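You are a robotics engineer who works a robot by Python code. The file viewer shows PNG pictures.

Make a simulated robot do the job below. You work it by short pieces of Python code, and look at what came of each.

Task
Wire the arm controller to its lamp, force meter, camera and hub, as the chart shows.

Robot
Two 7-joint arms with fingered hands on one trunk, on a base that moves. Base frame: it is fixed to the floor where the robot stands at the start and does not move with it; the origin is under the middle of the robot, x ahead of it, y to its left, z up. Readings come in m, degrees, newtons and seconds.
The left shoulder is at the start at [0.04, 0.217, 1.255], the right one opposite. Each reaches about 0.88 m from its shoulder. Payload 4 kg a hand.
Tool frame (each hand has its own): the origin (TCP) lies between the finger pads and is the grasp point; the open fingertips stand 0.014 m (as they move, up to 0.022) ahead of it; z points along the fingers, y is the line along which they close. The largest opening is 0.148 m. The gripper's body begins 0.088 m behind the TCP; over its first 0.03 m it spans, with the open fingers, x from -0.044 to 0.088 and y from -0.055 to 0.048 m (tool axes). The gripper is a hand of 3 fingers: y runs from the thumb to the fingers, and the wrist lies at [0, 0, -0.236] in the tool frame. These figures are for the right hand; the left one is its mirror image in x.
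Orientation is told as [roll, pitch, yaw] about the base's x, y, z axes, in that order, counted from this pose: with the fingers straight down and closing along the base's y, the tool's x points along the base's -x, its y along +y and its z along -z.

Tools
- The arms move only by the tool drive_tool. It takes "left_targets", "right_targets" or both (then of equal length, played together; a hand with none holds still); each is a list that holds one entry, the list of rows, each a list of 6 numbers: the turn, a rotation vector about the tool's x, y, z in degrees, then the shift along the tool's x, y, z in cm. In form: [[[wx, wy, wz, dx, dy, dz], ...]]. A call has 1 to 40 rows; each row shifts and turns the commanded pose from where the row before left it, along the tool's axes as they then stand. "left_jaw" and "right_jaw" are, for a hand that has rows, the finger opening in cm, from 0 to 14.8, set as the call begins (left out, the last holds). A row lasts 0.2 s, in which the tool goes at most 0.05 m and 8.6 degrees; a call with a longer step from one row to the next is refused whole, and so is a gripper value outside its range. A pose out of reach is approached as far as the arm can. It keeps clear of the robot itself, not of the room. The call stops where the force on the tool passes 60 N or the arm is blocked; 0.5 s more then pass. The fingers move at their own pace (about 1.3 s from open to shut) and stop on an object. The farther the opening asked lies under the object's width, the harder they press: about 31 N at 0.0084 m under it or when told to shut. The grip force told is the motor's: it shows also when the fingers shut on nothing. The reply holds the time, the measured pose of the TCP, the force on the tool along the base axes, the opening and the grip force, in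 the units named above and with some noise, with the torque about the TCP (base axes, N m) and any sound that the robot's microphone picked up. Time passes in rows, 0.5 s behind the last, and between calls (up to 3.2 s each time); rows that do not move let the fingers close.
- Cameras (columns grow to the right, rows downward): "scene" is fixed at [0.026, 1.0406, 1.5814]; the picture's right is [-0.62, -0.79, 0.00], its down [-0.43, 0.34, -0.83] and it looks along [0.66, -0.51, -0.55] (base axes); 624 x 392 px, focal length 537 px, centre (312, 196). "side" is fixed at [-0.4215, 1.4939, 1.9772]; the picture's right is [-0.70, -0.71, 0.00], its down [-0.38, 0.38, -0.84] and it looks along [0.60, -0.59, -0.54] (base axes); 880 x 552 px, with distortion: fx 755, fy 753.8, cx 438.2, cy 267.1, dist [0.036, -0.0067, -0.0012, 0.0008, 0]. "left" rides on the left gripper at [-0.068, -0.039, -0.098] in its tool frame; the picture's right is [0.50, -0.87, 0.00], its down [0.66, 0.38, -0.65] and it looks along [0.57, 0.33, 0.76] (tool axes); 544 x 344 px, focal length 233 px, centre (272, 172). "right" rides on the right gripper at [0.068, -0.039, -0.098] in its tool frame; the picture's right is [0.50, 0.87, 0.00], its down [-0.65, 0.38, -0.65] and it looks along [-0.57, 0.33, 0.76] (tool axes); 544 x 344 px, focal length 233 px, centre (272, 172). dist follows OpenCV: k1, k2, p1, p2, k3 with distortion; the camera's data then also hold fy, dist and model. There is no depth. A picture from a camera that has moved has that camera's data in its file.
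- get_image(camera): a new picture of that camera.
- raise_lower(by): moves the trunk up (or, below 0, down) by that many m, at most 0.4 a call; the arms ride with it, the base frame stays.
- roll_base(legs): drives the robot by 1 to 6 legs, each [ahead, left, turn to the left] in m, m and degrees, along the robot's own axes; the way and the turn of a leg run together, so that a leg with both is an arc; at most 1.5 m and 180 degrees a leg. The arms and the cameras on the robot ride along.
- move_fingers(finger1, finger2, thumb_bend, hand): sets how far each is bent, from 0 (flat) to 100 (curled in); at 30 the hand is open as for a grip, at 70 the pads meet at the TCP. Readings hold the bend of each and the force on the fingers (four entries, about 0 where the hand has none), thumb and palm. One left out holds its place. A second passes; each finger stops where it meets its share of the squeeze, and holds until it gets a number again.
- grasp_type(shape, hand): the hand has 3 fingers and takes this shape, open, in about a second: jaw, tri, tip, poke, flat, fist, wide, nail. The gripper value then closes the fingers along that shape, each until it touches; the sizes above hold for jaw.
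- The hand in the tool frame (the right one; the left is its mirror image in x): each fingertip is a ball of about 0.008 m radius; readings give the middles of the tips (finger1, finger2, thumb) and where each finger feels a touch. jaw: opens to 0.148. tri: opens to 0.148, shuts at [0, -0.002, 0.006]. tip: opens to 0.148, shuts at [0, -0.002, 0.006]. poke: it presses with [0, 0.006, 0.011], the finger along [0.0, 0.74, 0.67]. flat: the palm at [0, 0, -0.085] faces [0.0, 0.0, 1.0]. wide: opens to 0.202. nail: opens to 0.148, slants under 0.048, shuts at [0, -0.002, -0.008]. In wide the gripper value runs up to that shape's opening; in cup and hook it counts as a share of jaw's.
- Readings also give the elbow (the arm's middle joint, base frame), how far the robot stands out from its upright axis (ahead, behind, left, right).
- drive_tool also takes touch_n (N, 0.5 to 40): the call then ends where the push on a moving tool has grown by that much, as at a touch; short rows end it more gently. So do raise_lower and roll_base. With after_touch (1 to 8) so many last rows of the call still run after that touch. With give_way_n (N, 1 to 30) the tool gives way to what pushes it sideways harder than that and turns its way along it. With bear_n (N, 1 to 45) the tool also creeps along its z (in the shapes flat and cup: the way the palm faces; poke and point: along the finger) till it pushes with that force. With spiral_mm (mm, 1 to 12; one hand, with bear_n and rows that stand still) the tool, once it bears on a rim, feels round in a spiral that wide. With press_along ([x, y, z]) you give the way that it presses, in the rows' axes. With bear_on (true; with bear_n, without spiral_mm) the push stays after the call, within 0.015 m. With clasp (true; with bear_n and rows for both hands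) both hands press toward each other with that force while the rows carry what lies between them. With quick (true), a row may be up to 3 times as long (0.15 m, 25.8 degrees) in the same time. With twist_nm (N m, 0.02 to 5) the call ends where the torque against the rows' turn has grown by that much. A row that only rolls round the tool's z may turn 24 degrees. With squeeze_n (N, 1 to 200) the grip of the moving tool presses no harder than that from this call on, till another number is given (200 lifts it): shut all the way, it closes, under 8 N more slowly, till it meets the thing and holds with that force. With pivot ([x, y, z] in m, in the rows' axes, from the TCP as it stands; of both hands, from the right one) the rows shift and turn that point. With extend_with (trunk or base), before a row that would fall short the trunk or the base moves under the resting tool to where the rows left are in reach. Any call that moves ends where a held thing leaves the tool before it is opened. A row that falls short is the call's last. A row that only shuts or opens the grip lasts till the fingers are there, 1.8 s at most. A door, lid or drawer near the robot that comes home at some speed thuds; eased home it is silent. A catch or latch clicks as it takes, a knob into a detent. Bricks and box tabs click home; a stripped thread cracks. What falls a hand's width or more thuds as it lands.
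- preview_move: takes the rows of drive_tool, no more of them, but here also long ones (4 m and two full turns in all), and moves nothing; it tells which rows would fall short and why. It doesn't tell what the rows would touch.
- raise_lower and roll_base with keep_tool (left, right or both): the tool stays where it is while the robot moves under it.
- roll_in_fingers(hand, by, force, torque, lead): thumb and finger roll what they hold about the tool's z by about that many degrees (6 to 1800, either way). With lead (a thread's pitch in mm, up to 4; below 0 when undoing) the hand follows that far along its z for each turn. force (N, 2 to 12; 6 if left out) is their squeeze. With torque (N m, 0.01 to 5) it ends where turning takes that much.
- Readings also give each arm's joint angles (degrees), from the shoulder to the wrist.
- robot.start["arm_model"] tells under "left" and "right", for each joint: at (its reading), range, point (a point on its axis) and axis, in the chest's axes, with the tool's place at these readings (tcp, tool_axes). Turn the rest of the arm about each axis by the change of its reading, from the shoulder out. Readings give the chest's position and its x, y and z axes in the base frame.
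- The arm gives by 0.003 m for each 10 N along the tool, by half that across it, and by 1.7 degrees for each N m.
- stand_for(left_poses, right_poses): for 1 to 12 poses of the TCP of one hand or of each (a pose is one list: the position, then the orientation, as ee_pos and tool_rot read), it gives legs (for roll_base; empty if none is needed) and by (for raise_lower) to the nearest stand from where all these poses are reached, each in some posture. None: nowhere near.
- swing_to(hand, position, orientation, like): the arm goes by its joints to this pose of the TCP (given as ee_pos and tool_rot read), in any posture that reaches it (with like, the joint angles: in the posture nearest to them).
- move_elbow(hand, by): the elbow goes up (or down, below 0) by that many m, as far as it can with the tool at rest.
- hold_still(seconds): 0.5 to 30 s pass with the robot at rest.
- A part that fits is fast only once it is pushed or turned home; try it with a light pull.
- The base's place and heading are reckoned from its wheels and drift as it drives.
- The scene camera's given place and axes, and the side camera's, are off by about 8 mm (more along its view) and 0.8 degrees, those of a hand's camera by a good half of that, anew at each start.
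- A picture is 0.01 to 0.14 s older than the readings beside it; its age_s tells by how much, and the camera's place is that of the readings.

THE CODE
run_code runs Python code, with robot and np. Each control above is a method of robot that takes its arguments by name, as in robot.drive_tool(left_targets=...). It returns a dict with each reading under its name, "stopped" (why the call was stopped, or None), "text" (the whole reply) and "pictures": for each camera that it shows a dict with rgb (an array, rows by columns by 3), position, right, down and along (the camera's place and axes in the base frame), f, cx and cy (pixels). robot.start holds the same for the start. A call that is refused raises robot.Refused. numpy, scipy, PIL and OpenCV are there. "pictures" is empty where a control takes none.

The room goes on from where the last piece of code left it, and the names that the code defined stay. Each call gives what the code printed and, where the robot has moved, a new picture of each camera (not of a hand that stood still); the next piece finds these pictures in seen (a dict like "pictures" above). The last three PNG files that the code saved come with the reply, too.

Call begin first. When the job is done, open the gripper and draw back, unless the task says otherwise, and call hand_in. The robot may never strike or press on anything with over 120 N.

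Request:
begin()

```text
The code runs in /workdir/runs/start0.
time: 0.0
left_ee_pos: [0.352, 0.3877, 1.1641]
left_tool_rot: [-0.1, 0.1, 0.1]
left_ft_force: [0.3, -0.4, -0.4]
left_wrist_torque: [-0.03, 0.03, -0.04]
left_opening: 0.1477
left_grasp_force: 0.0
left_shape: jaw
left_bend: [30.0, 30.0, 30.0]
left_finger forces: [0.0, 0.2, 0.1, 0.0, 0.1, 0.0]
left_fingertips: [[-0.0713, 0.0401, 0.0056], [0.0717, 0.0408, 0.0055], [0.0004, -0.0821, 0.0061]]
left_joint angles: [-16.6, 115.6, 28.0, 120.4, -96.6, 103.3, -82.9]
left_elbow: [0.1125, 0.5416, 1.408]
right_ee_pos: [0.3824, 0.0265, 1.1845]
right_tool_rot: [-0.1, 0.0, 0.0]
right_ft_force: [0.4, -0.4, -0.5]
right_wrist_torque: [0.01, 0.0, -0.01]
right_opening: 0.1477
right_grasp_force: 0.1
right_shape: jaw
right_bend: [30.0, 30.0, 30.0]
right_finger forces: [0.0, 0.1, 0.0, 0.1, 0.0, 0.0]
right_fingertips: [[0.0709, 0.0409, 0.0059], [-0.0709, 0.0408, 0.0059], [0.0004, -0.0822, 0.0048]]
right_joint angles: [120.2, 10.4, -94.6, 104.2, -92.5, 101.4, 149.7]
right_elbow: [0.3542, -0.2542, 1.4362]
trunk travel left (down, up): [-0.425, 0.081]
robot x, y, heading: [0.0007, -0.0017, -0.1]
stands out: [0.465, 0.276, 0.622, 0.305]
chest position: [0.0046, 0.0016, 1.2537]
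chest axes: [[1.0, 0.0, -0.0036], [0.0, 1.0, -0.0018], [0.0036, 0.0018, 1.0]]
at 0 s; pictures: scene, right, left, side
```

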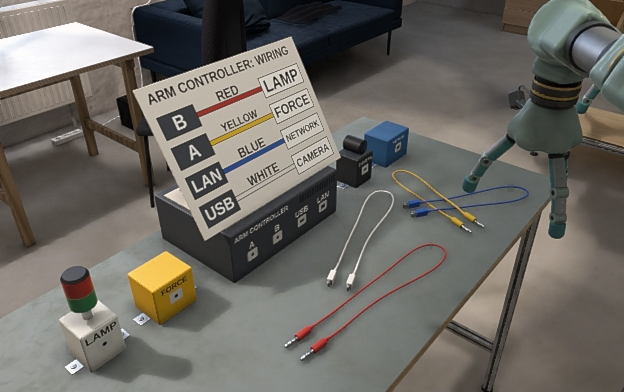

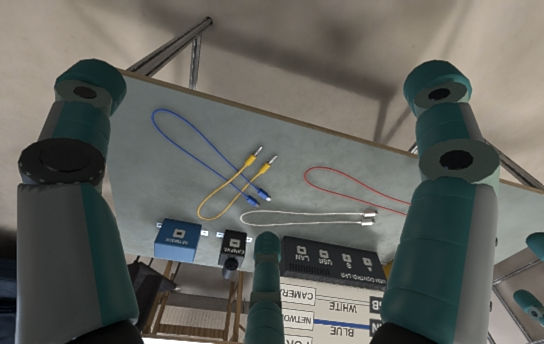

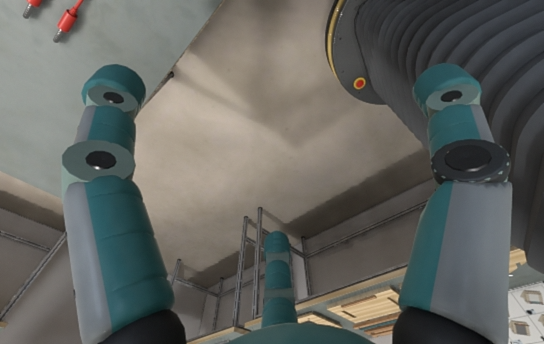

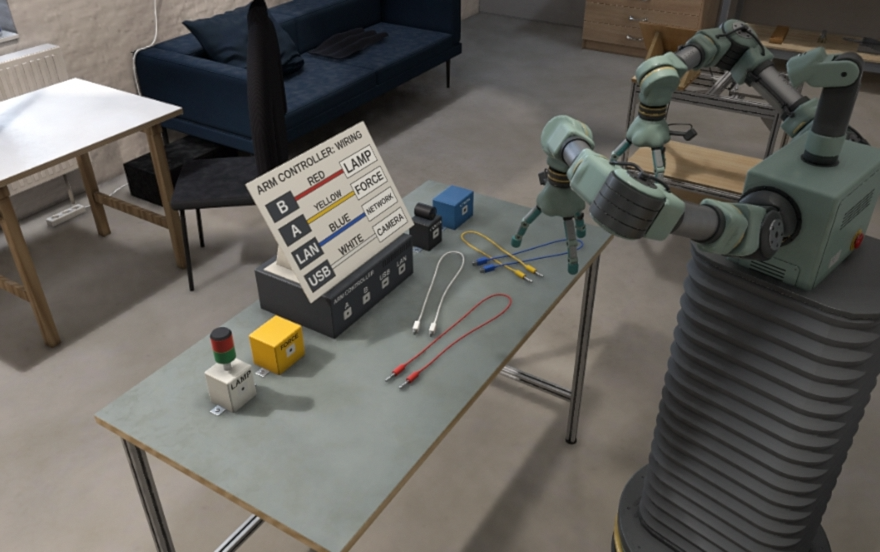

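```python
import numpy as np, cv2, json
from PIL import Image
s=robot.start
print(s.keys())
for k,v in s.items():
    if k not in('pictures','text'): print(k,v)
for c,p in s['pictures'].items():
    print(c,{k:(v if k!='rgb' else v.shape) for k,v in p.items()})
def up(p,box,sc,name):
    im=Image.fromarray(p['rgb']).crop(box); im=im.resize((im.width*sc,im.height*sc),Image.BICUBIC); im.save(name)
up(s['pictures']['scene'],(40,30,560,392),3,'a.png')
up(s['pictures']['side'],(180,110,620,440),3,'b.png')
up(s['pictures']['right'],(120,80,440,344),4,'c.png')
```

```text
dict_keys(['stopped', 'text', 'time', 'left_ee_pos', 'left_tool_rot', 'left_ft_force', 'left_wrist_torque', 'left_opening', 'left_grasp_force', 'left_shape', 'left_bend', 'left_finger forces', 'left_fingertips', 'left_joint angles', 'left_elbow', 'right_ee_pos', 'right_tool_rot', 'right_ft_force', 'right_wrist_torque', 'right_opening', 'right_grasp_force', 'right_shape', 'right_bend', 'right_finger forces', 'right_fingertips', 'right_joint angles', 'right_elbow', 'trunk travel left (down, up)', 'robot x, y, heading', 'stands out', 'chest position', 'chest axes', 'pictures', 'arm_model'])
stopped None
time 0.0
left_ee_pos [0.352, 0.3877, 1.1641]
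left_tool_rot [-0.1, 0.1, 0.1]
left_ft_force [0.3, -0.4, -0.4]
left_wrist_torque [-0.03, 0.03, -0.04]
left_opening 0.1477
left_grasp_force 0.0
left_shape jaw
left_bend [30.0, 30.0, 30.0]
left_finger forces [0.0, 0.2, 0.1, 0.0, 0.1, 0.0]
left_fingertips [[-0.0713, 0.0401, 0.0056], [0.0717, 0.0408, 0.0055], [0.0004, -0.0821, 0.0061]]
left_joint angles [-16.6, 115.6, 28.0, 120.4, -96.6, 103.3, -82.9]
left_elbow [0.1125, 0.5416, 1.408]
right_ee_pos [0.3824, 0.0265, 1.1845]
right_tool_rot [-0.1, 0.0, 0.0]
right_ft_force [0.4, -0.4, -0.5]
right_wrist_torque [0.01, 0.0, -0.01]
right_opening 0.1477
right_grasp_force 0.1
right_shape jaw
right_bend [30.0, 30.0, 30.0]
right_finger forces [0.0, 0.1, 0.0, 0.1, 0.0, 0.0]
right_fingertips [[0.0709, 0.0409, 0.0059], [-0.0709, 0.0408, 0.0059], [0.0004, -0.0822, 0.0048]]
right_joint angles [120.2, 10.4, -94.6, 104.2, -92.5, 101.4, 149.7]
right_elbow [0.3542, -0.2542, 1.4362]
trunk travel left (down, up) [-0.425, 0.081]
robot x, y, heading [0.0007, -0.0017, -0.1]
stands out [0.465, 0.276, 0.622, 0.305]
chest position [0.0046, 0.0016, 1.2537]
chest axes [[1.0, 0.0, -0.0036], [0.0, 1.0, -0.0018], [0.0036, 0.0018, 1.0]]
arm_model {'left': {'at': [-16.58, 115.6, 27.99, 120.42, -96.57, 103.28, -82.92], 'range': [[-66.0, 170.0], [-23.0, 147.0], [-147.0, 147.0], [2.0, 144.0], [-164.0, 164.0], [-164.0, 164.0], [-172.0, 172.0]], 'point': [[0.0355, 0.1441, 0.0012], [0.0355, 0.2143, 0.0013], [0.0488, 0.313, 0.0469], [0.109, 0.5373, 0.158], [0.1955, 0.5014, 0.1645], [0.3413, 0.3822, 0.1502], [0.3416, 0.3824, 0.0952]], 'axis': [[0.0, -1.0, -0.0018], [0.9594, 0.0005, -0.2819], [-0.1218, -0.9011, -0.4161], [0.2258, 0.3831, -0.8957], [-0.7718, 0.6313, 0.0755], [0.1029, 0.8578, 0.5035], [-0.0059, -0.0032, 1.0]], 'slides': [False, False, False, False, False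, False, False], 'tcp': [0.3426, 0.3829, -0.0854], 'tool_axes': [[-1.0, -0.0011, -0.0059], [-0.0011, 1.0, 0.0032], [0.0059, 0.0032, -1.0]]}, 'right': {'at': [120.16, 10.43, -94.6, 104.24, -92.48, 101.43, 149.66], 'range': [[-66.0, 170.0], [-23.0, 147.0], [-147.0, 147.0], [2.0, 144.0], [-164.0, 164.0], [-164.0, 164.0], [-172.0, 172.0]], 'point': [[0.0355, -0.1487, 0.0007], [0.0355, -0.2188, 0.0006], [0.1284, -0.2388, 0.055], [0.3513, -0.2558, 0.1827], [0.3758, -0.1655, 0.1885], [0.3723, 0.0225, 0.1698], [0.3727, 0.0226, 0.1148]], 'axis': [[0.0, -1.0, -0.0018], [0.5055, 0.0016, -0.8628], [0.8486, -0.182, 0.4968], [-0.4913, 0.0774, 0.8675], [-0.0185, 0.9949, -0.0992], [-0.7442, 0.4387, -0.5037], [0.0062, 0.0026, -1.0]], 'slides': [False, False, False, False, False, False, False], 'tcp': [0.3738, 0.0231, -0.0659], 'tool_axes': [[-1.0, 0.0001, -0.0062], [0.0001, 1.0, 0.0026], [0.0062, 0.0026, -1.0]]}}
scene {'position': array([0.026 , 1.0406, 1.5814]), 'right': array([-0.6154, -0.7882,  0.    ]), 'down': array([-0.4349,  0.3395, -0.834 ]), 'along': array([ 0.6574, -0.5133, -0.5517]), 'f': 536.7, 'cx': 312.0, 'cy': 196.0, 'age_s': 0.083, 'rgb': (392, 624, 3)}
right {'position': array([ 0.3155, -0.0125,  1.2824]), 'right': array([-0.4999,  0.8661,  0.0017]), 'down': array([0.6575, 0.3782, 0.6517]), 'along': array([ 0.5638,  0.3269, -0.7585]), 'f': 233.2, 'cx': 272.0, 'cy': 172.0, 'age_s': 0.036, 'rgb': (344, 544, 3)}
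left {'position': array([0.4176, 0.3469, 1.2615]), 'right': array([-0.4985, -0.8669,  0.0017]), 'down': array([-0.6544,  0.3776,  0.6551]), 'along': array([-0.5685,  0.3255, -0.7555]), 'f': 233.2, 'cx': 272.0, 'cy': 172.0, 'age_s': 0.022, 'rgb': (344, 544, 3)}
side {'position': array([-0.4215,  1.4939,  1.9772]), 'right': array([-0.7043, -0.7099,  0.    ]), 'down': array([-0.3842,  0.3812, -0.8409]), 'along': array([ 0.5969, -0.5923, -0.5412]), 'f': 755.0, 'cx': 438.2, 'cy': 267.1, 'fy': 753.8, 'dist': array([ 0.036 , -0.0067, -0.0012,  0.0008,  0.    ]), 'model': 'radial', 'age_s': 0.104, 'rgb': (552, 880, 3)}
at 0 s; pictures: a.png, b.png, c.png
```

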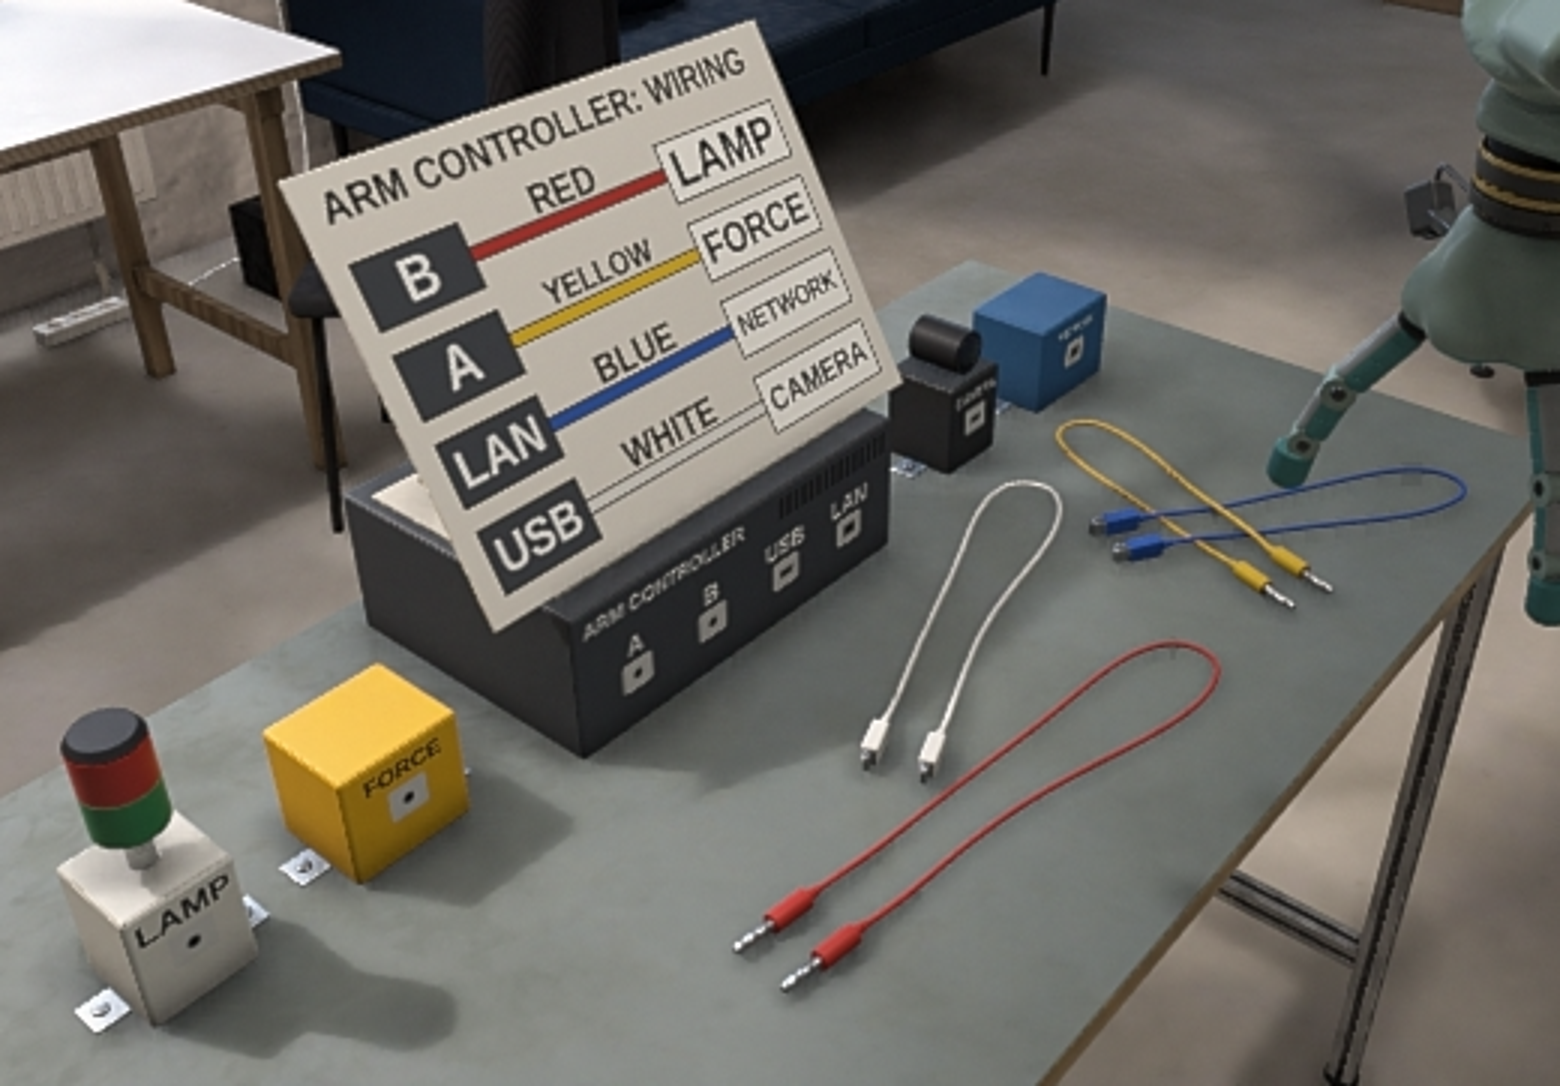

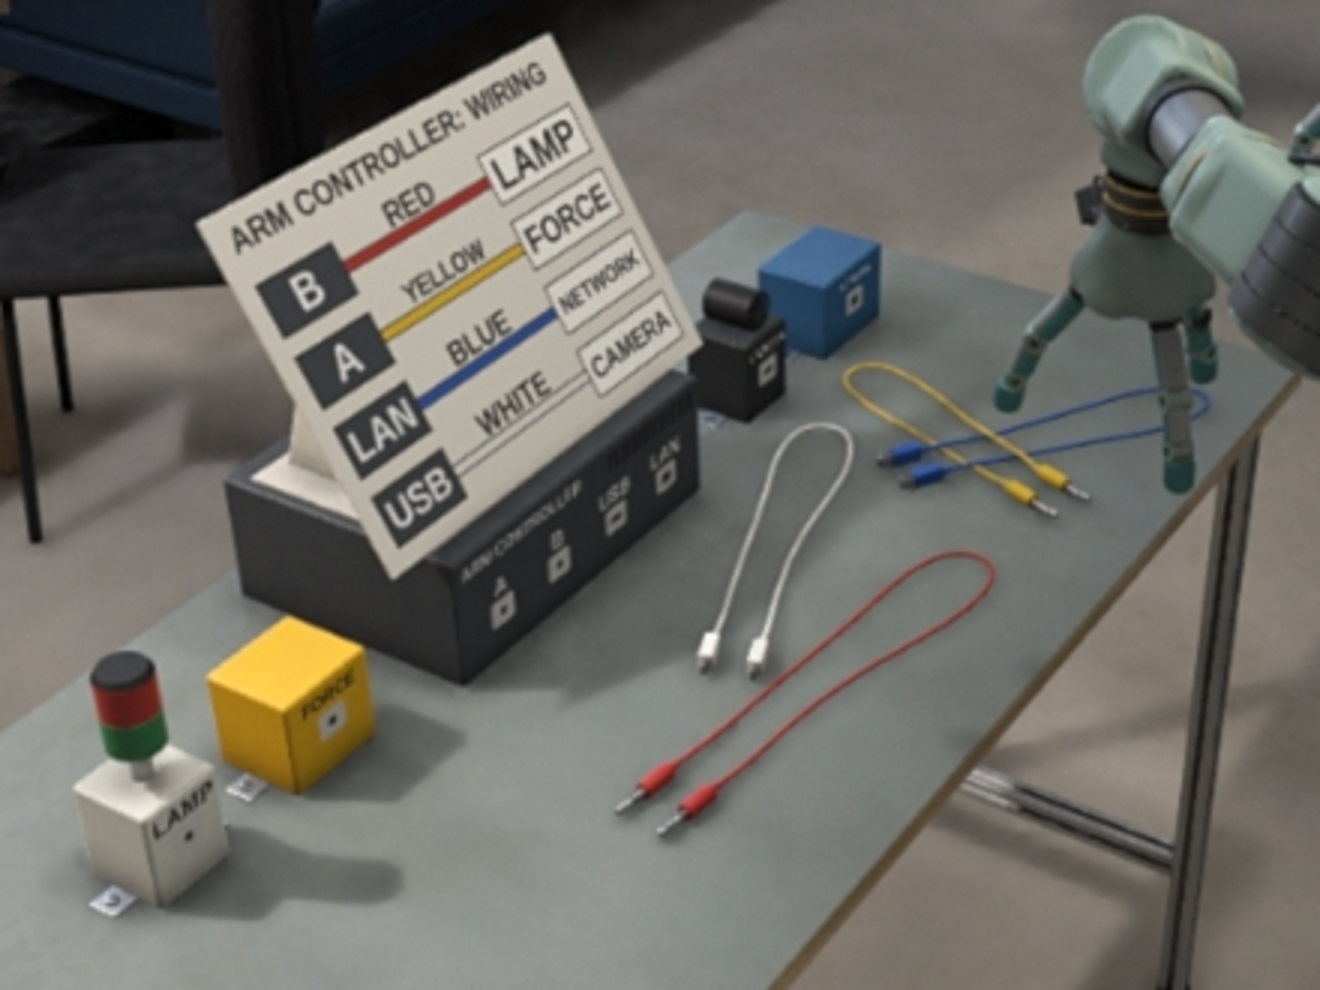

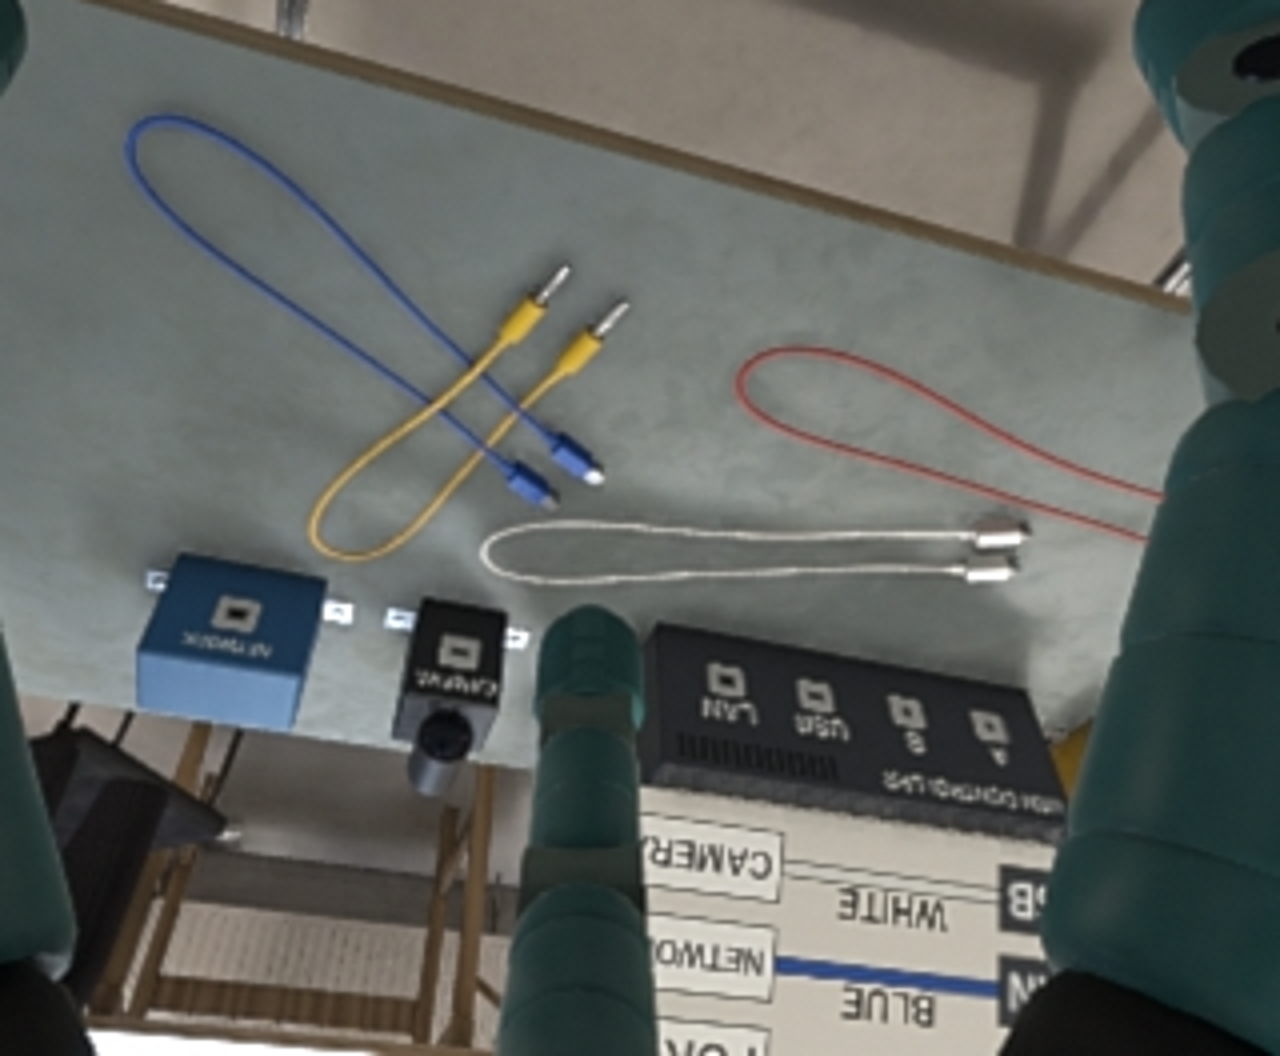

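```python
from scipy.spatial.transform import Rotation as Rot
from scipy.optimize import least_squares
np.set_printoptions(precision=4,suppress=True,linewidth=160)
def ray(p,u,v):
    fy=p.get('fy',p['f'])
    if 'dist' in p:
        K=np.array([[p['f'],0,p['cx']],[0,fy,p['cy']],[0,0,1]])
        x,y=cv2.undistortPoints(np.array([[[u,v]]],float),K,np.array(p['dist']))[0,0]
    else: x,y=(u-p['cx'])/p['f'],(v-p['cy'])/fy
    d=x*np.array(p['right'])+y*np.array(p['down'])+np.array(p['along'])
    return np.array(p['position']),d/np.linalg.norm(d)
def proj(p,X):
    X=np.asarray(X,float); d=X-np.array(p['position'])
    z=d@p['along']; x=d@p['right']/z; y=d@p['down']/z
    if 'dist' in p:
        k1,k2,p1,p2,k3=p['dist']; r2=x*x+y*y; g=1+k1*r2+k2*r2*r2+k3*r2**3
        x,y=x*g+2*p1*x*y+p2*(r2+2*x*x), y*g+p1*(r2+2*y*y)+2*p2*x*y
    return np.stack([p['cx']+p['f']*x,p['cy']+p.get('fy',p['f'])*y],-1)
def tri(obs):
    A=np.zeros((3,3));b=np.zeros(3)
    for p,uv in obs:
        o,d=ray(p,*uv); M=np.eye(3)-np.outer(d,d);A+=M;b+=M@o
    X=np.linalg.solve(A,b)
    r=least_squares(lambda X:np.concatenate([proj(p,X)-uv for p,uv in obs]),X)
    return r.x,r.fun
def onz(p,uv,z):
    o,d=ray(p,*uv);return o+d*(z-o[2])/d[2]
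P0=s['pictures']
sc=lambda x,y:(P0['scene'],np.array([x/3+40,y/3+30]))
sd=lambda x,y:(P0['side'],np.array([x/3+180,y/3+110]))
rr=lambda x,y:(P0['right'],np.array([x/4+120,y/4+80]))
F0={'A':[sc(637,674),sd(503,610),rr(990,727)],
'B':[sc(712,621),sd(559,563),rr(908,711)],
'USB':[sc(786,572),sd(615,517),rr(816,696)],
'LAN':[sc(849,529),sd(666,477),rr(726,681)],
'CAM':[sc(975,418),sd(768,372),rr(458,652)],
'NET':[sc(1075,350),sd(854,300),rr(238,614)],
'FORCE':[sc(408,797),sd(333,720)],
'LAMP':[sc(195,941),sd(189,836)],
'y1':[sc(1331,590),sd(1088,497),rr(567,267)],
'y2':[sc(1292,606),sd(1056,514),rr(626,304)],
'cornerR':[sc(887,545),sd(699,497),rr(657,622)],
'cornerL':[sc(585,757),sd(463,684),rr(1027,688)],
'b1':[sc(1092,527),sd(880,462),rr(553,500)],
'b2':[sc(1116,552),sd(903,481),rr(600,479)],
'w1':[sc(866,766),sd(703,668),rr(1018,570)],
'w2':[sc(926,777),sd(753,675),rr(1030,530)],
'r1':[sc(735,948),sd(617,810)],
'r2':[sc(783,989),sd(659,833)],
}
for k,o in F0.items(): print(k,*tri(o))
```

```text
A [0.7709 0.6158 0.8904] [-1.2455 -5.3918  0.726   3.8866  1.4919 -3.2779]
B [0.7881 0.5421 0.8906] [-1.2263 -5.4119  0.8447  4.0954  1.2197 -2.7386]
USB [0.8061 0.464  0.8901] [-1.519  -5.9524  1.0386  4.2308  1.277  -3.0512]
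LAN [0.8229 0.3904 0.8897] [-1.4376 -6.1864  0.8082  4.0747  1.3328 -3.286 ]
CAM [0.8916 0.1964 0.8885] [-1.5736 -6.3491  0.8777  3.6635  1.2023 -3.2118]
NET [0.9252 0.0416 0.8913] [-1.7225 -6.5924  1.2168  4.2076  0.8654 -2.5034]
FORCE [0.7371 0.7994 0.9037] [-1.6238 -2.9015  2.2437  3.4615]
LAMP [0.7164 0.9384 0.8923] [-1.4908 -2.5172  2.1102  3.0872]
y1 [0.5739 0.1144 0.8532] [-1.2626 -6.9981 -0.3396  5.1814  1.1543 -2.8611]
y2 [0.5783 0.1551 0.8534] [-1.0667 -6.8048 -0.6821  4.8291  1.2588 -3.1453]
cornerR [0.8366 0.3398 0.8433] [-1.5749 -5.299   0.5754  2.538   1.5567 -3.8673]
cornerL [0.7614 0.6665 0.8486] [-1.3608 -4.6638  1.1675  3.849   1.174  -2.3232]
b1 [0.7466 0.1974 0.8523] [-1.3066 -6.2052  0.4413  4.1685  1.162  -2.8367]
b2 [0.7065 0.2121 0.8567] [-1.1906 -6.5584 -0.015   4.2256  1.3546 -3.319 ]
w1 [0.6361 0.5253 0.8552] [-1.2029 -6.0861  0.0224  4.2856  1.9162 -3.9876]
w2 [0.6029 0.5015 0.8543] [-1.1652 -5.4339  0.1231  3.9987  1.6274 -3.3312]
r1 [0.5083 0.721  0.9173] [-1.4417 -0.7757  1.9897  0.905 ]
r2 [0.4673 0.7196 0.9222] [-1.1581 -0.4669  1.6139  0.5285]
at 0 s; pictures: none, as the robot has not moved
```

```python
R0=np.diag([-1.,1,-1])
def rpy2R(r): return Rot.from_euler('xyz',r,degrees=True).as_matrix()@R0
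def R2rpy(R): return Rot.from_matrix(R@R0.T).as_euler('xyz',degrees=True)
ST=dict(robot.start)
def upd(r):
    ST.update({k:v for k,v in r.items() if k!='pictures'}); return r
def pose(h,st=None):
    st=st or ST
    return np.array(st[h+'_ee_pos']),rpy2R(st[h+'_tool_rot'])
def rows_between(p0,Ra,p1,Rb,step=0.03,astep=7,nmin=1):
    rv=Rot.from_matrix(Ra.T@Rb).as_rotvec()
    n=max(nmin,int(np.ceil(np.linalg.norm(p1-p0)/step)),int(np.ceil(np.degrees(np.linalg.norm(rv))/astep)))
    rows=[];R=Ra
    for i in range(n):
        d=R.T@(p1-p0)/n
        rows.append(list(np.degrees(rv)/n)+list(d*100)); R=R@Rot.from_rotvec(rv/n).as_matrix()
    return [[float(x) for x in r] for r in rows]
def brief(h,r=None):
    r=r or ST
    print(h,'t',r['time'],'pos',r[h+'_ee_pos'],'rot',r[h+'_tool_rot'],'F',r[h+'_ft_force'],'open',r[h+'_opening'],'gf',r[h+'_grasp_force'],'stop',r['stopped'])
for uv in [(125,70),(270,113),(415,155)]: 
    X=onz(P0['right'],uv,0.85); print(X, X[:2]@[0.974,0.224])
for uv in [(1035/3+40,1085/3+30),(1527/3+40,505/3+30)]: 
    X=onz(P0['scene'],uv,0.85); print(X, X[:2]@[0.974,0.224])
print('ctrl top', tri([sc(570,622),sd(450,563),rr(1075,812)]), tri([sc(887,420),sd(696,378),rr(640,760)]))
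print('chart low', tri([sc(495,632),sd(392,578)]), tri([sc(902,384),sd(702,347)]))
print('chart top', tri([sc(280,182),sd(197,220)]), tri([sc(752,20),sd(549,33)]))
r=robot.get_image(camera='right'); print(r.keys()); print(r['text'][:1500])
```

```text
[ 0.5603 -0.1716  0.85  ] 0.5072540399853206
[0.5036 0.0923 0.85  ] 0.5112022396200726
[0.4279 0.4336 0.85  ] 0.5139379957816725
[0.3808 0.616  0.85  ] 0.5089093330266701
[ 0.5314 -0.0919  0.85  ] 0.4970241335668878
ctrl top (array([0.7651, 0.6645, 0.9596]), array([-1.1659, -4.8424,  1.6645,  5.4615,  0.2539, -0.4168])) (array([0.8514, 0.3288, 0.9536]), array([-0.9332, -6.9787,  0.0657,  3.8295,  1.5448, -4.0379]))
chart low (array([0.7711, 0.7136, 0.9692]), array([-1.2766, -3.9561,  1.8758,  4.751 ])) (array([ 1.7532, -0.4995,  0.2904]), array([ 2.0423, -2.1478, -1.7501,  2.0841]))
chart top (array([1.006 , 0.7081, 1.1864]), array([ 1.4674, -3.6217, -1.4969,  4.4524])) (array([1.2429, 0.162 , 1.1261]), array([ 1.1991, -0.6466, -1.2326,  0.7674]))
dict_keys(['stopped', 'text', 'taken', 'pictures'])
taken
at 0 s; pictures: none, as the robot has not moved
```

```python
def still(h,n=1,**kw):
    return upd(robot.drive_tool(**{h+'_targets':[[[0]*6]*n]},**kw))
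for sh in ['tri','tip','nail','jaw']:
    r=upd(robot.grasp_type(shape=sh,hand='left'))
    print(sh,r['left_opening'],r['left_bend'],r['left_fingertips'])
    for j in [6,3,1.5,0]:
        r=still('left',1,left_jaw=j)
        print('  ',j,r['time'],r['left_opening'],r['left_bend'],r['left_fingertips'])
print(r['text'])
```

```text
tri 0.1477 [30.0, 30.0, 30.0] [[-0.0713, 0.0401, 0.0056], [0.0717, 0.0408, 0.0055], [0.0004, -0.0821, 0.0061]]
   6 4.1 0.0596 [54.0, 54.0, 54.0] [[-0.0334, 0.0192, 0.0058], [0.0318, 0.0194, 0.0054], [-0.0006, -0.0387, 0.0055]]
   3 5.3 0.0282 [63.0, 64.0, 62.0] [[-0.0187, 0.0105, 0.0052], [0.0167, 0.0106, 0.005], [0.0004, -0.0205, 0.006]]
   1.5 6.8 0.0128 [67.0, 67.0, 67.0] [[-0.0117, 0.0071, 0.0041], [0.0115, 0.007, 0.006], [-0.0001, -0.0143, 0.0061]]
   0 8.0 0.0 [71.0, 71.0, 70.0] [[-0.0046, 0.0041, 0.0054], [0.0047, 0.0037, 0.0062], [-0.0001, -0.0046, 0.0057]]
tip 0.1404 [33.0, 32.0, 32.0] [[-0.0656, 0.0379, 0.0081], [0.0675, 0.039, 0.0077], [-0.0006, -0.0786, 0.0083]]
   6 11.5 0.06 [54.0, 54.0, 54.0] [[-0.0318, 0.0191, 0.0061], [0.0333, 0.0187, 0.0058], [0.0, -0.0376, 0.0056]]
   3 12.8 0.0299 [62.0, 62.0, 62.0] [[-0.0199, 0.0111, 0.0059], [0.0201, 0.0119, 0.007], [-0.0006, -0.0235, 0.0057]]
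   1.5 14.1 0.0141 [72.0, 72.0, 67.0] [[-0.0061, 0.0038, 0.0024], [0.0072, 0.003, 0.0017], [-0.0005, -0.0086, 0.0033]]
   0 15.3 0.0 [71.0, 71.0, 70.0] [[-0.0052, 0.0029, 0.0059], [0.0052, 0.0036, 0.0058], [0.0002, -0.005, 0.0061]]
nail 0.139 [34.0, 33.0, 32.0] [[-0.0638, 0.0377, 0.009], [0.0658, 0.0378, 0.0084], [-0.0003, -0.075, 0.0095]]
   6 18.8 0.0588 [56.0, 56.0, 47.0] [[-0.0324, 0.0173, -0.0006], [0.0317, 0.019, -0.0015], [0.0003, -0.0377, -0.0009]]
   3 20.0 0.0299 [69.0, 69.0, 55.0] [[-0.0176, 0.0094, -0.0088], [0.0186, 0.0097, -0.0089], [0.0001, -0.0243, -0.0078]]
   1.5 21.3 0.015 [71.0, 72.0, 59.0] [[-0.0128, 0.0073, -0.008], [0.0129, 0.0075, -0.0085], [-0.0003, -0.0142, -0.0078]]
   0 22.6 0.0 [75.0, 75.0, 84.0] [[-0.0059, 0.0036, -0.0085], [0.0054, 0.0043, -0.008], [-0.0003, -0.0053, -0.0093]]
jaw 0.1401 [35.0, 35.0, 33.0] [[-0.0629, 0.0362, 0.009], [0.0625, 0.036, 0.009], [-0.0002, -0.0752, 0.0076]]
   6 26.1 0.0578 [54.0, 54.0, 54.0] [[-0.0325, 0.0172, 0.0057], [0.0328, 0.0191, 0.0063], [-0.0002, -0.0371, 0.006]]
   3 27.6 0.0318 [63.0, 62.0, 61.0] [[-0.0191, 0.0109, 0.0045], [0.02, 0.0109, 0.0053], [-0.0002, -0.0223, 0.0045]]
   1.5 29.1 0.0151 [67.0, 67.0, 66.0] [[-0.0123, 0.0067, 0.0051], [0.0121, 0.0077, 0.0049], [0.0001, -0.015, 0.0061]]
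   0 30.4 0.0002 [70.0, 70.0, 70.0] [[-0.0048, 0.0033, 0.0061], [0.006, 0.0048, 0.0059], [0.0, -0.005, 0.0058]]
time: 30.4
left_ee_pos: [0.3495, 0.3862, 1.1659]
left_tool_rot: [-0.2, 0.1, 0.1]
left_ft_force: [0.6, -0.2, -0.6]
left_mean force: [-0.15, 0.14, -0.03]
left_wrist_torque: [-0.02, 0.02, -0.01]
left_opening: 0.0002
left_grasp_force: 31.1
left_shape: jaw
left_bend: [70.0, 70.0, 70.0]
left_finger forces: [0.1, 0.0, 0.0, 0.1, 0.0, 0.0]
left_fingertips: [[-0.0048, 0.0033, 0.0061], [0.006, 0.0048, 0.0059], [0.0, -0.005, 0.0058]]
left_joint angles: [-16.3, 115.7, 28.1, 120.5, -96.3, 103.5, -82.9]
left_elbow: [0.113, 0.541, 1.4143]
right_ee_pos: [0.3825, 0.0261, 1.1843]
right_tool_rot: [-0.1, 0.0, 0.0]
right_ft_force: [0.1, 0.9, -0.2]
right_mean force: [0.09, 0.02, 0.13]
right_wrist_torque: [0.03, 0.02, 0.04]
right_opening: 0.1477
right_grasp_force: 0.1
right_shape: jaw
right_bend: [30.0, 30.0, 30.0]
right_finger forces: [0.0, 0.0, 0.1, 0.0, 0.1, 0.0]
right_fingertips: [[0.0709, 0.0409, 0.0059], [-0.0709, 0.0408, 0.0059], [0.0004, -0.0822, 0.0048]]
right_joint angles: [120.1, 10.4, -94.7, 104.2, -92.5, 101.5, 149.6]
right_elbow: [0.3563, -0.2536, 1.4365]
left joints allow a turn about the tool's z of: [90.0, -260.0]
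trunk travel left (down, up): [-0.425, 0.081]
robot x, y, heading: [0.0007, -0.0017, -0.1]
stands out: [0.465, 0.276, 0.622, 0.305]
chest position: [0.0045, 0.0016, 1.2537]
chest axes: [[1.0, 0.0, -0.0036], [0.0, 1.0, -0.0018], [0.0036, 0.0018, 1.0]]
at 30 s; pictures: scene, left, side
```

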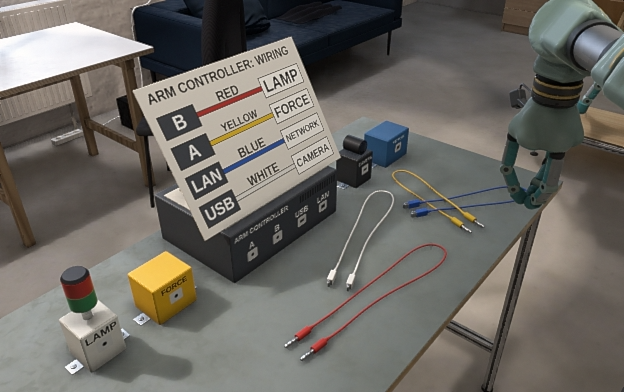

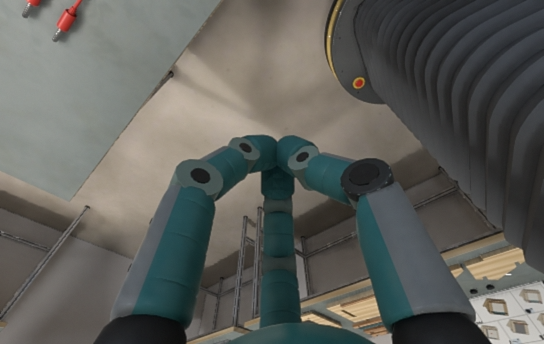

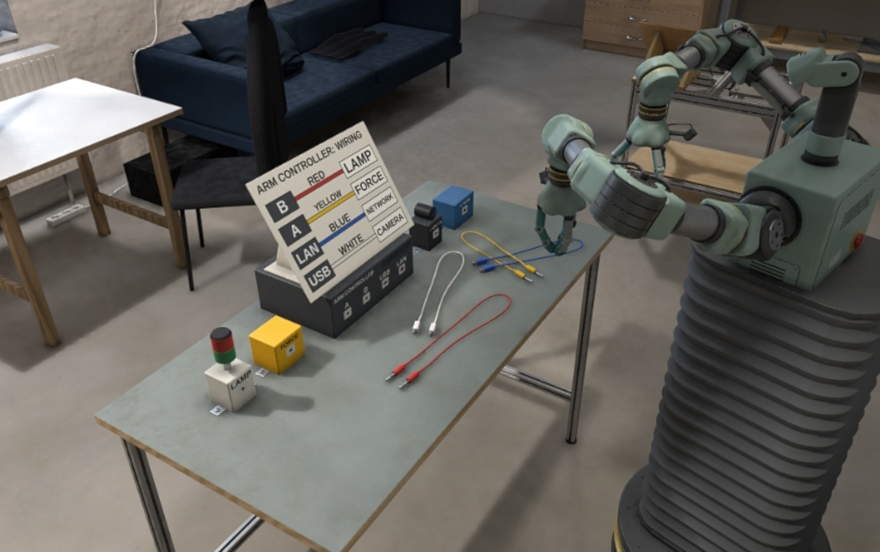

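```python
def Rz(a): return Rot.from_euler('z',a,degrees=True).as_matrix()
def Ry(a): return Rot.from_euler('y',a,degrees=True).as_matrix()
def Rx(a): return Rot.from_euler('x',a,degrees=True).as_matrix()
def prev(h,p,R):
    p0,Ra=pose(h)
    r=robot.preview_move(**{h+'_targets':[rows_between(p0,Ra,np.array(p),R,0.05,8)]})
    return r['text']
def move(h,p,R=None,step=0.03,astep=7,jaw=None,quiet=False,tail=0,**kw):
    p0,Ra=pose(h)
    if R is None: R=Ra
    rows=rows_between(p0,Ra,np.array(p,float),R,step,astep)+[[0]*6]*tail
    if jaw is not None: kw[h+'_jaw']=jaw
    while rows:
        r=upd(robot.drive_tool(**{h+'_targets':[rows[:40]]},**kw)); rows=rows[40:]
        if r['stopped']: break
    p1,Rb=pose(h)
    if not quiet:
        brief(h); print('   err mm',(p1-p)*1000,'deg',np.degrees(Rot.from_matrix(Rb@R.T).as_rotvec()))
    return r
Rt=Rx(30)@Rz(60)@R0
print(R2rpy(Rt))
print(prev('right',[0.36,0.20,1.16],Rt))
print(prev('right',[0.36,0.20,1.16],Rx(30)@R0))
```

```text
[ 16.1021 -25.6589  56.3099]
every row is in reach
right fingertips at the last pose, as now bent (base frame): [[0.288, 0.168, 1.136], [0.358, 0.274, 1.198], [0.43, 0.168, 1.136]]
every row is in reach
right fingertips at the last pose, as now bent (base frame): [[0.288, 0.239, 1.177], [0.43, 0.239, 1.177], [0.359, 0.132, 1.116]]
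at 30 s; pictures: scene, side
```

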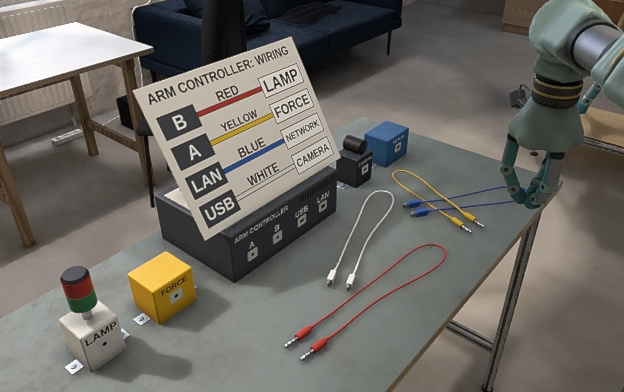

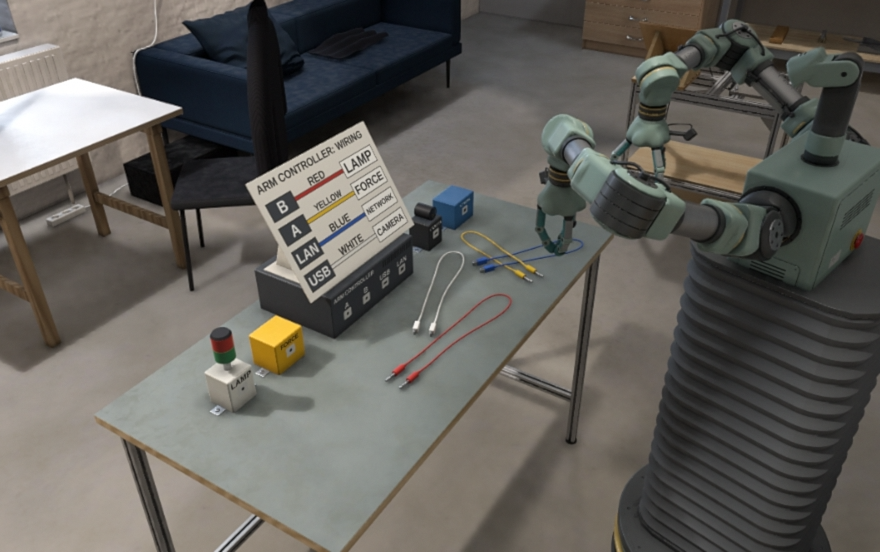

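```python
move('right',np.array([0.35,0.23,1.19]),Rt)
def snap(c):
    p=robot.get_image(camera=c)['pictures'][c]
    if c in('left','right'): p['tool']=pose(c); p['tips']=np.array(ST[c+'_fingertips'])
    return p
def view(p,name,box=None,sc=3,rot=0,pts=None,gam=1.0):
    a=p['rgb']
    if gam!=1: a=(255*(a/255.)**gam).astype(np.uint8)
    if box is None: box=(0,0,a.shape[1],a.shape[0])
    box=tuple(int(b) for b in box)
    im=Image.fromarray(a).crop(box); im=np.array(im.resize((im.width*sc,im.height*sc),Image.BICUBIC))
    if pts is not None:
        for q in np.atleast_2d(proj(p,np.array(pts))):
            cv2.circle(im,(int((q[0]-box[0])*sc),int((q[1]-box[1])*sc)),3,(255,0,255),1)
    im=Image.fromarray(im)
    if rot: im=im.rotate(rot,expand=True)
    if name: im.save(name)
    return im
pa=snap('right')
upd(robot.grasp_type(shape='nail',hand='left')); still('left',1,left_jaw=1.2)
pb=snap('right')
view(pa,'a.png',sc=2,rot=180);view(pb,'b.png',sc=2,rot=180)
print(pb.keys(),ST['left_fingertips'])
```

```text
right t 33.0 pos [0.3493, 0.2302, 1.1909] rot [16.1, -25.7, 56.4] F [0.9, 0.5, -0.5] open 0.1477 gf 0.0 stop None
   err mm [-0.7  0.2  0.9] deg [ 0.0332 -0.0244  0.0892]
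dict_keys(['position', 'right', 'down', 'along', 'f', 'cx', 'cy', 'age_s', 'rgb', 'tool', 'tips']) [[-0.0105, 0.0074, -0.008], [0.0103, 0.0061, -0.0076], [0.0011, -0.0132, -0.0075]]
at 37 s; pictures: scene, right, left, side, a.png, b.png
```

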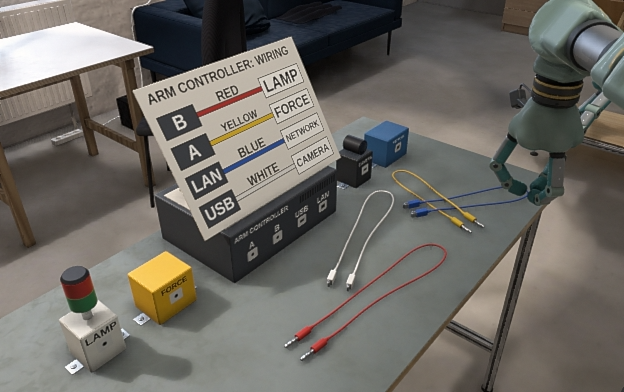

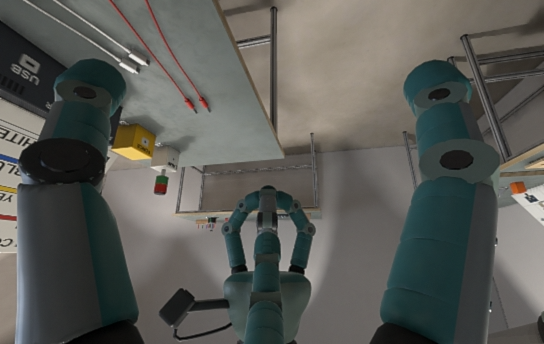

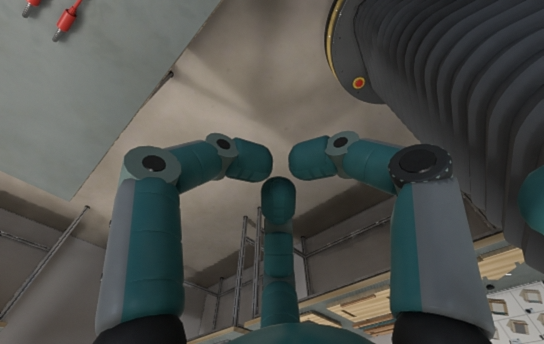

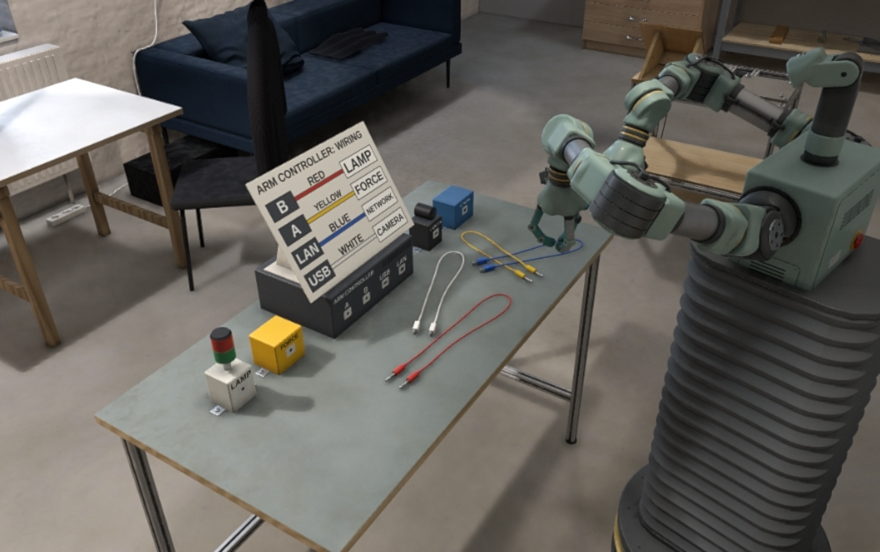

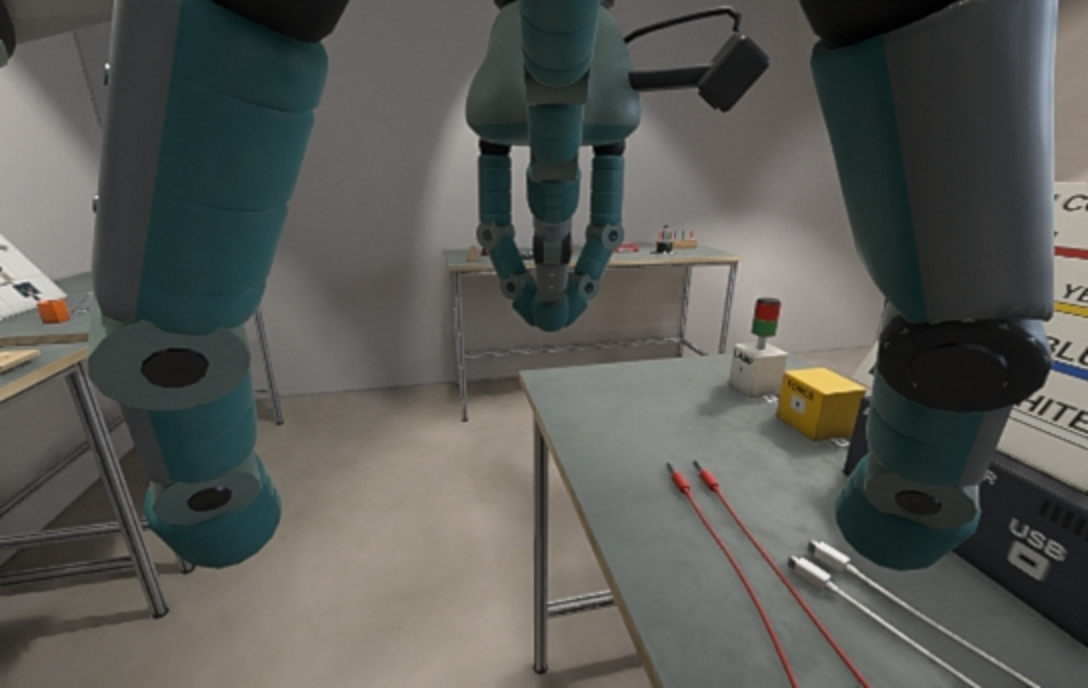

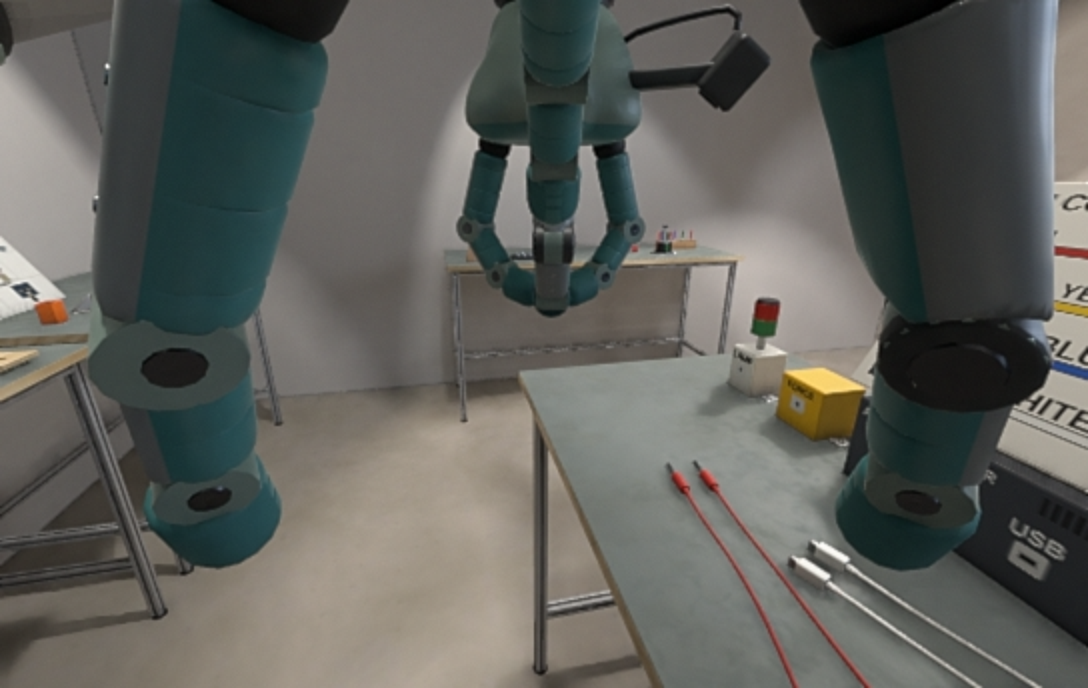

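```python
upd(robot.grasp_type(shape='jaw',hand='left'))
ims=[]
for b in [0,10,20,30,45,60,70,80,90,100]:
    r=upd(robot.move_fingers(finger1=55,finger2=b,thumb_bend=55,hand='left'))
    r=upd(robot.hold_still(seconds=0.5))
    t=np.array(r['left_fingertips'][1]); print(b,r['left_bend'],r['left_fingertips'],'rad',np.hypot(*t[:2]))
    ims.append(np.array(view(snap('right'),None,box=(190,160,420,344),sc=2,rot=180)))
Image.fromarray(np.vstack([np.hstack(ims[:5]),np.hstack(ims[5:])])).save('a.png')
print(r['text'])
```

```text
0 [55.0, 0.0, 55.0] [[-0.0311, 0.0172, 0.0061], [0.0978, 0.0558, -0.0137], [-0.0005, -0.0352, 0.0052]] rad 0.1125987566538814
10 [55.0, 10.0, 55.0] [[-0.0311, 0.0172, 0.0061], [0.0896, 0.052, -0.0074], [-0.0005, -0.0352, 0.0052]] rad 0.10359613892418965
20 [55.0, 19.0, 55.0] [[-0.0311, 0.0172, 0.0061], [0.0824, 0.0472, -0.0001], [-0.0007, -0.0364, 0.0068]] rad 0.09496104464463309
30 [55.0, 30.0, 55.0] [[-0.0311, 0.0172, 0.0061], [0.0702, 0.0405, 0.0064], [-0.0007, -0.0364, 0.0068]] rad 0.08104498750693963
45 [55.0, 45.0, 55.0] [[-0.0311, 0.0172, 0.0061], [0.0464, 0.0262, 0.006], [-0.0007, -0.0364, 0.0068]] rad 0.05328602068085024
60 [55.0, 60.0, 55.0] [[-0.0311, 0.0172, 0.0061], [0.0235, 0.0138, 0.0063], [-0.0007, -0.0364, 0.0068]] rad 0.027252339349127443
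70 [55.0, 70.0, 55.0] [[-0.0311, 0.0172, 0.0061], [0.0064, 0.0041, 0.0063], [-0.0007, -0.0364, 0.0068]] rad 0.007600657866263946
80 [55.0, 80.0, 55.0] [[-0.0311, 0.0172, 0.0061], [-0.007, -0.0044, -0.0074], [0.0004, -0.035, 0.0057]] rad 0.008268010643437755
90 [55.0, 90.0, 56.0] [[-0.0311, 0.0172, 0.0061], [-0.0149, -0.0091, -0.026], [0.0, -0.0268, -0.0015]] rad 0.01745909505100422
100 [55.0, 100.0, 57.0] [[-0.0311, 0.0172, 0.0061], [-0.0174, -0.01, -0.0445], [0.0005, -0.0268, -0.001]] rad 0.02006888138387389
time: 53.9
left_ee_pos: [0.3495, 0.3862, 1.1659]
left_tool_rot: [-0.2, 0.1, 0.1]
left_ft_force: [-0.4, -0.5, 0.2]
left_mean force: [-0.05, -0.11, -0.07]
left_wrist_torque: [-0.01, 0.0, 0.01]
left_opening: 0.0402
left_grasp_force: 0.1
left_shape: fingers
left_bend: [55.0, 100.0, 57.0]
left_finger forces: [0.1, 0.0, 0.1, 0.1, 0.1, 0.0]
left_fingertips: [[-0.0311, 0.0172, 0.0061], [-0.0174, -0.01, -0.0445], [0.0005, -0.0268, -0.001]]
left_joint angles: [-16.4, 115.8, 28.1, 120.5, -96.3, 103.5, -82.8]
left_elbow: [0.1129, 0.5395, 1.4117]
right_ee_pos: [0.3483, 0.2308, 1.1902]
right_tool_rot: [16.1, -25.7, 56.2]
right_ft_force: [0.0, 0.3, 0.2]
right_mean force: [-0.26, -0.01, 0.45]
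right_wrist_torque: [-0.02, 0.02, 0.04]
right_opening: 0.1477
right_grasp_force: 0.1
right_shape: jaw
right_bend: [30.0, 30.0, 30.0]
right_finger forces: [0.0, 0.0, 0.1, 0.0, 0.0, 0.0]
right_fingertips: [[0.0709, 0.0409, 0.0059], [-0.0709, 0.0408, 0.0059], [0.0004, -0.0822, 0.0048]]
right_joint angles: [108.7, -3.3, -83.1, 99.0, -99.5, 74.6, 114.6]
right_elbow: [0.3815, -0.1658, 1.3774]
trunk travel left (down, up): [-0.425, 0.081]
robot x, y, heading: [0.0007, -0.0017, -0.1]
stands out: [0.457, 0.276, 0.623, 0.276]
chest position: [0.0056, 0.004, 1.254]
chest axes: [[1.0, 0.0, -0.0036], [0.0, 1.0, -0.0023], [0.0036, 0.0023, 1.0]]
at 54 s; pictures: scene, left, side
```

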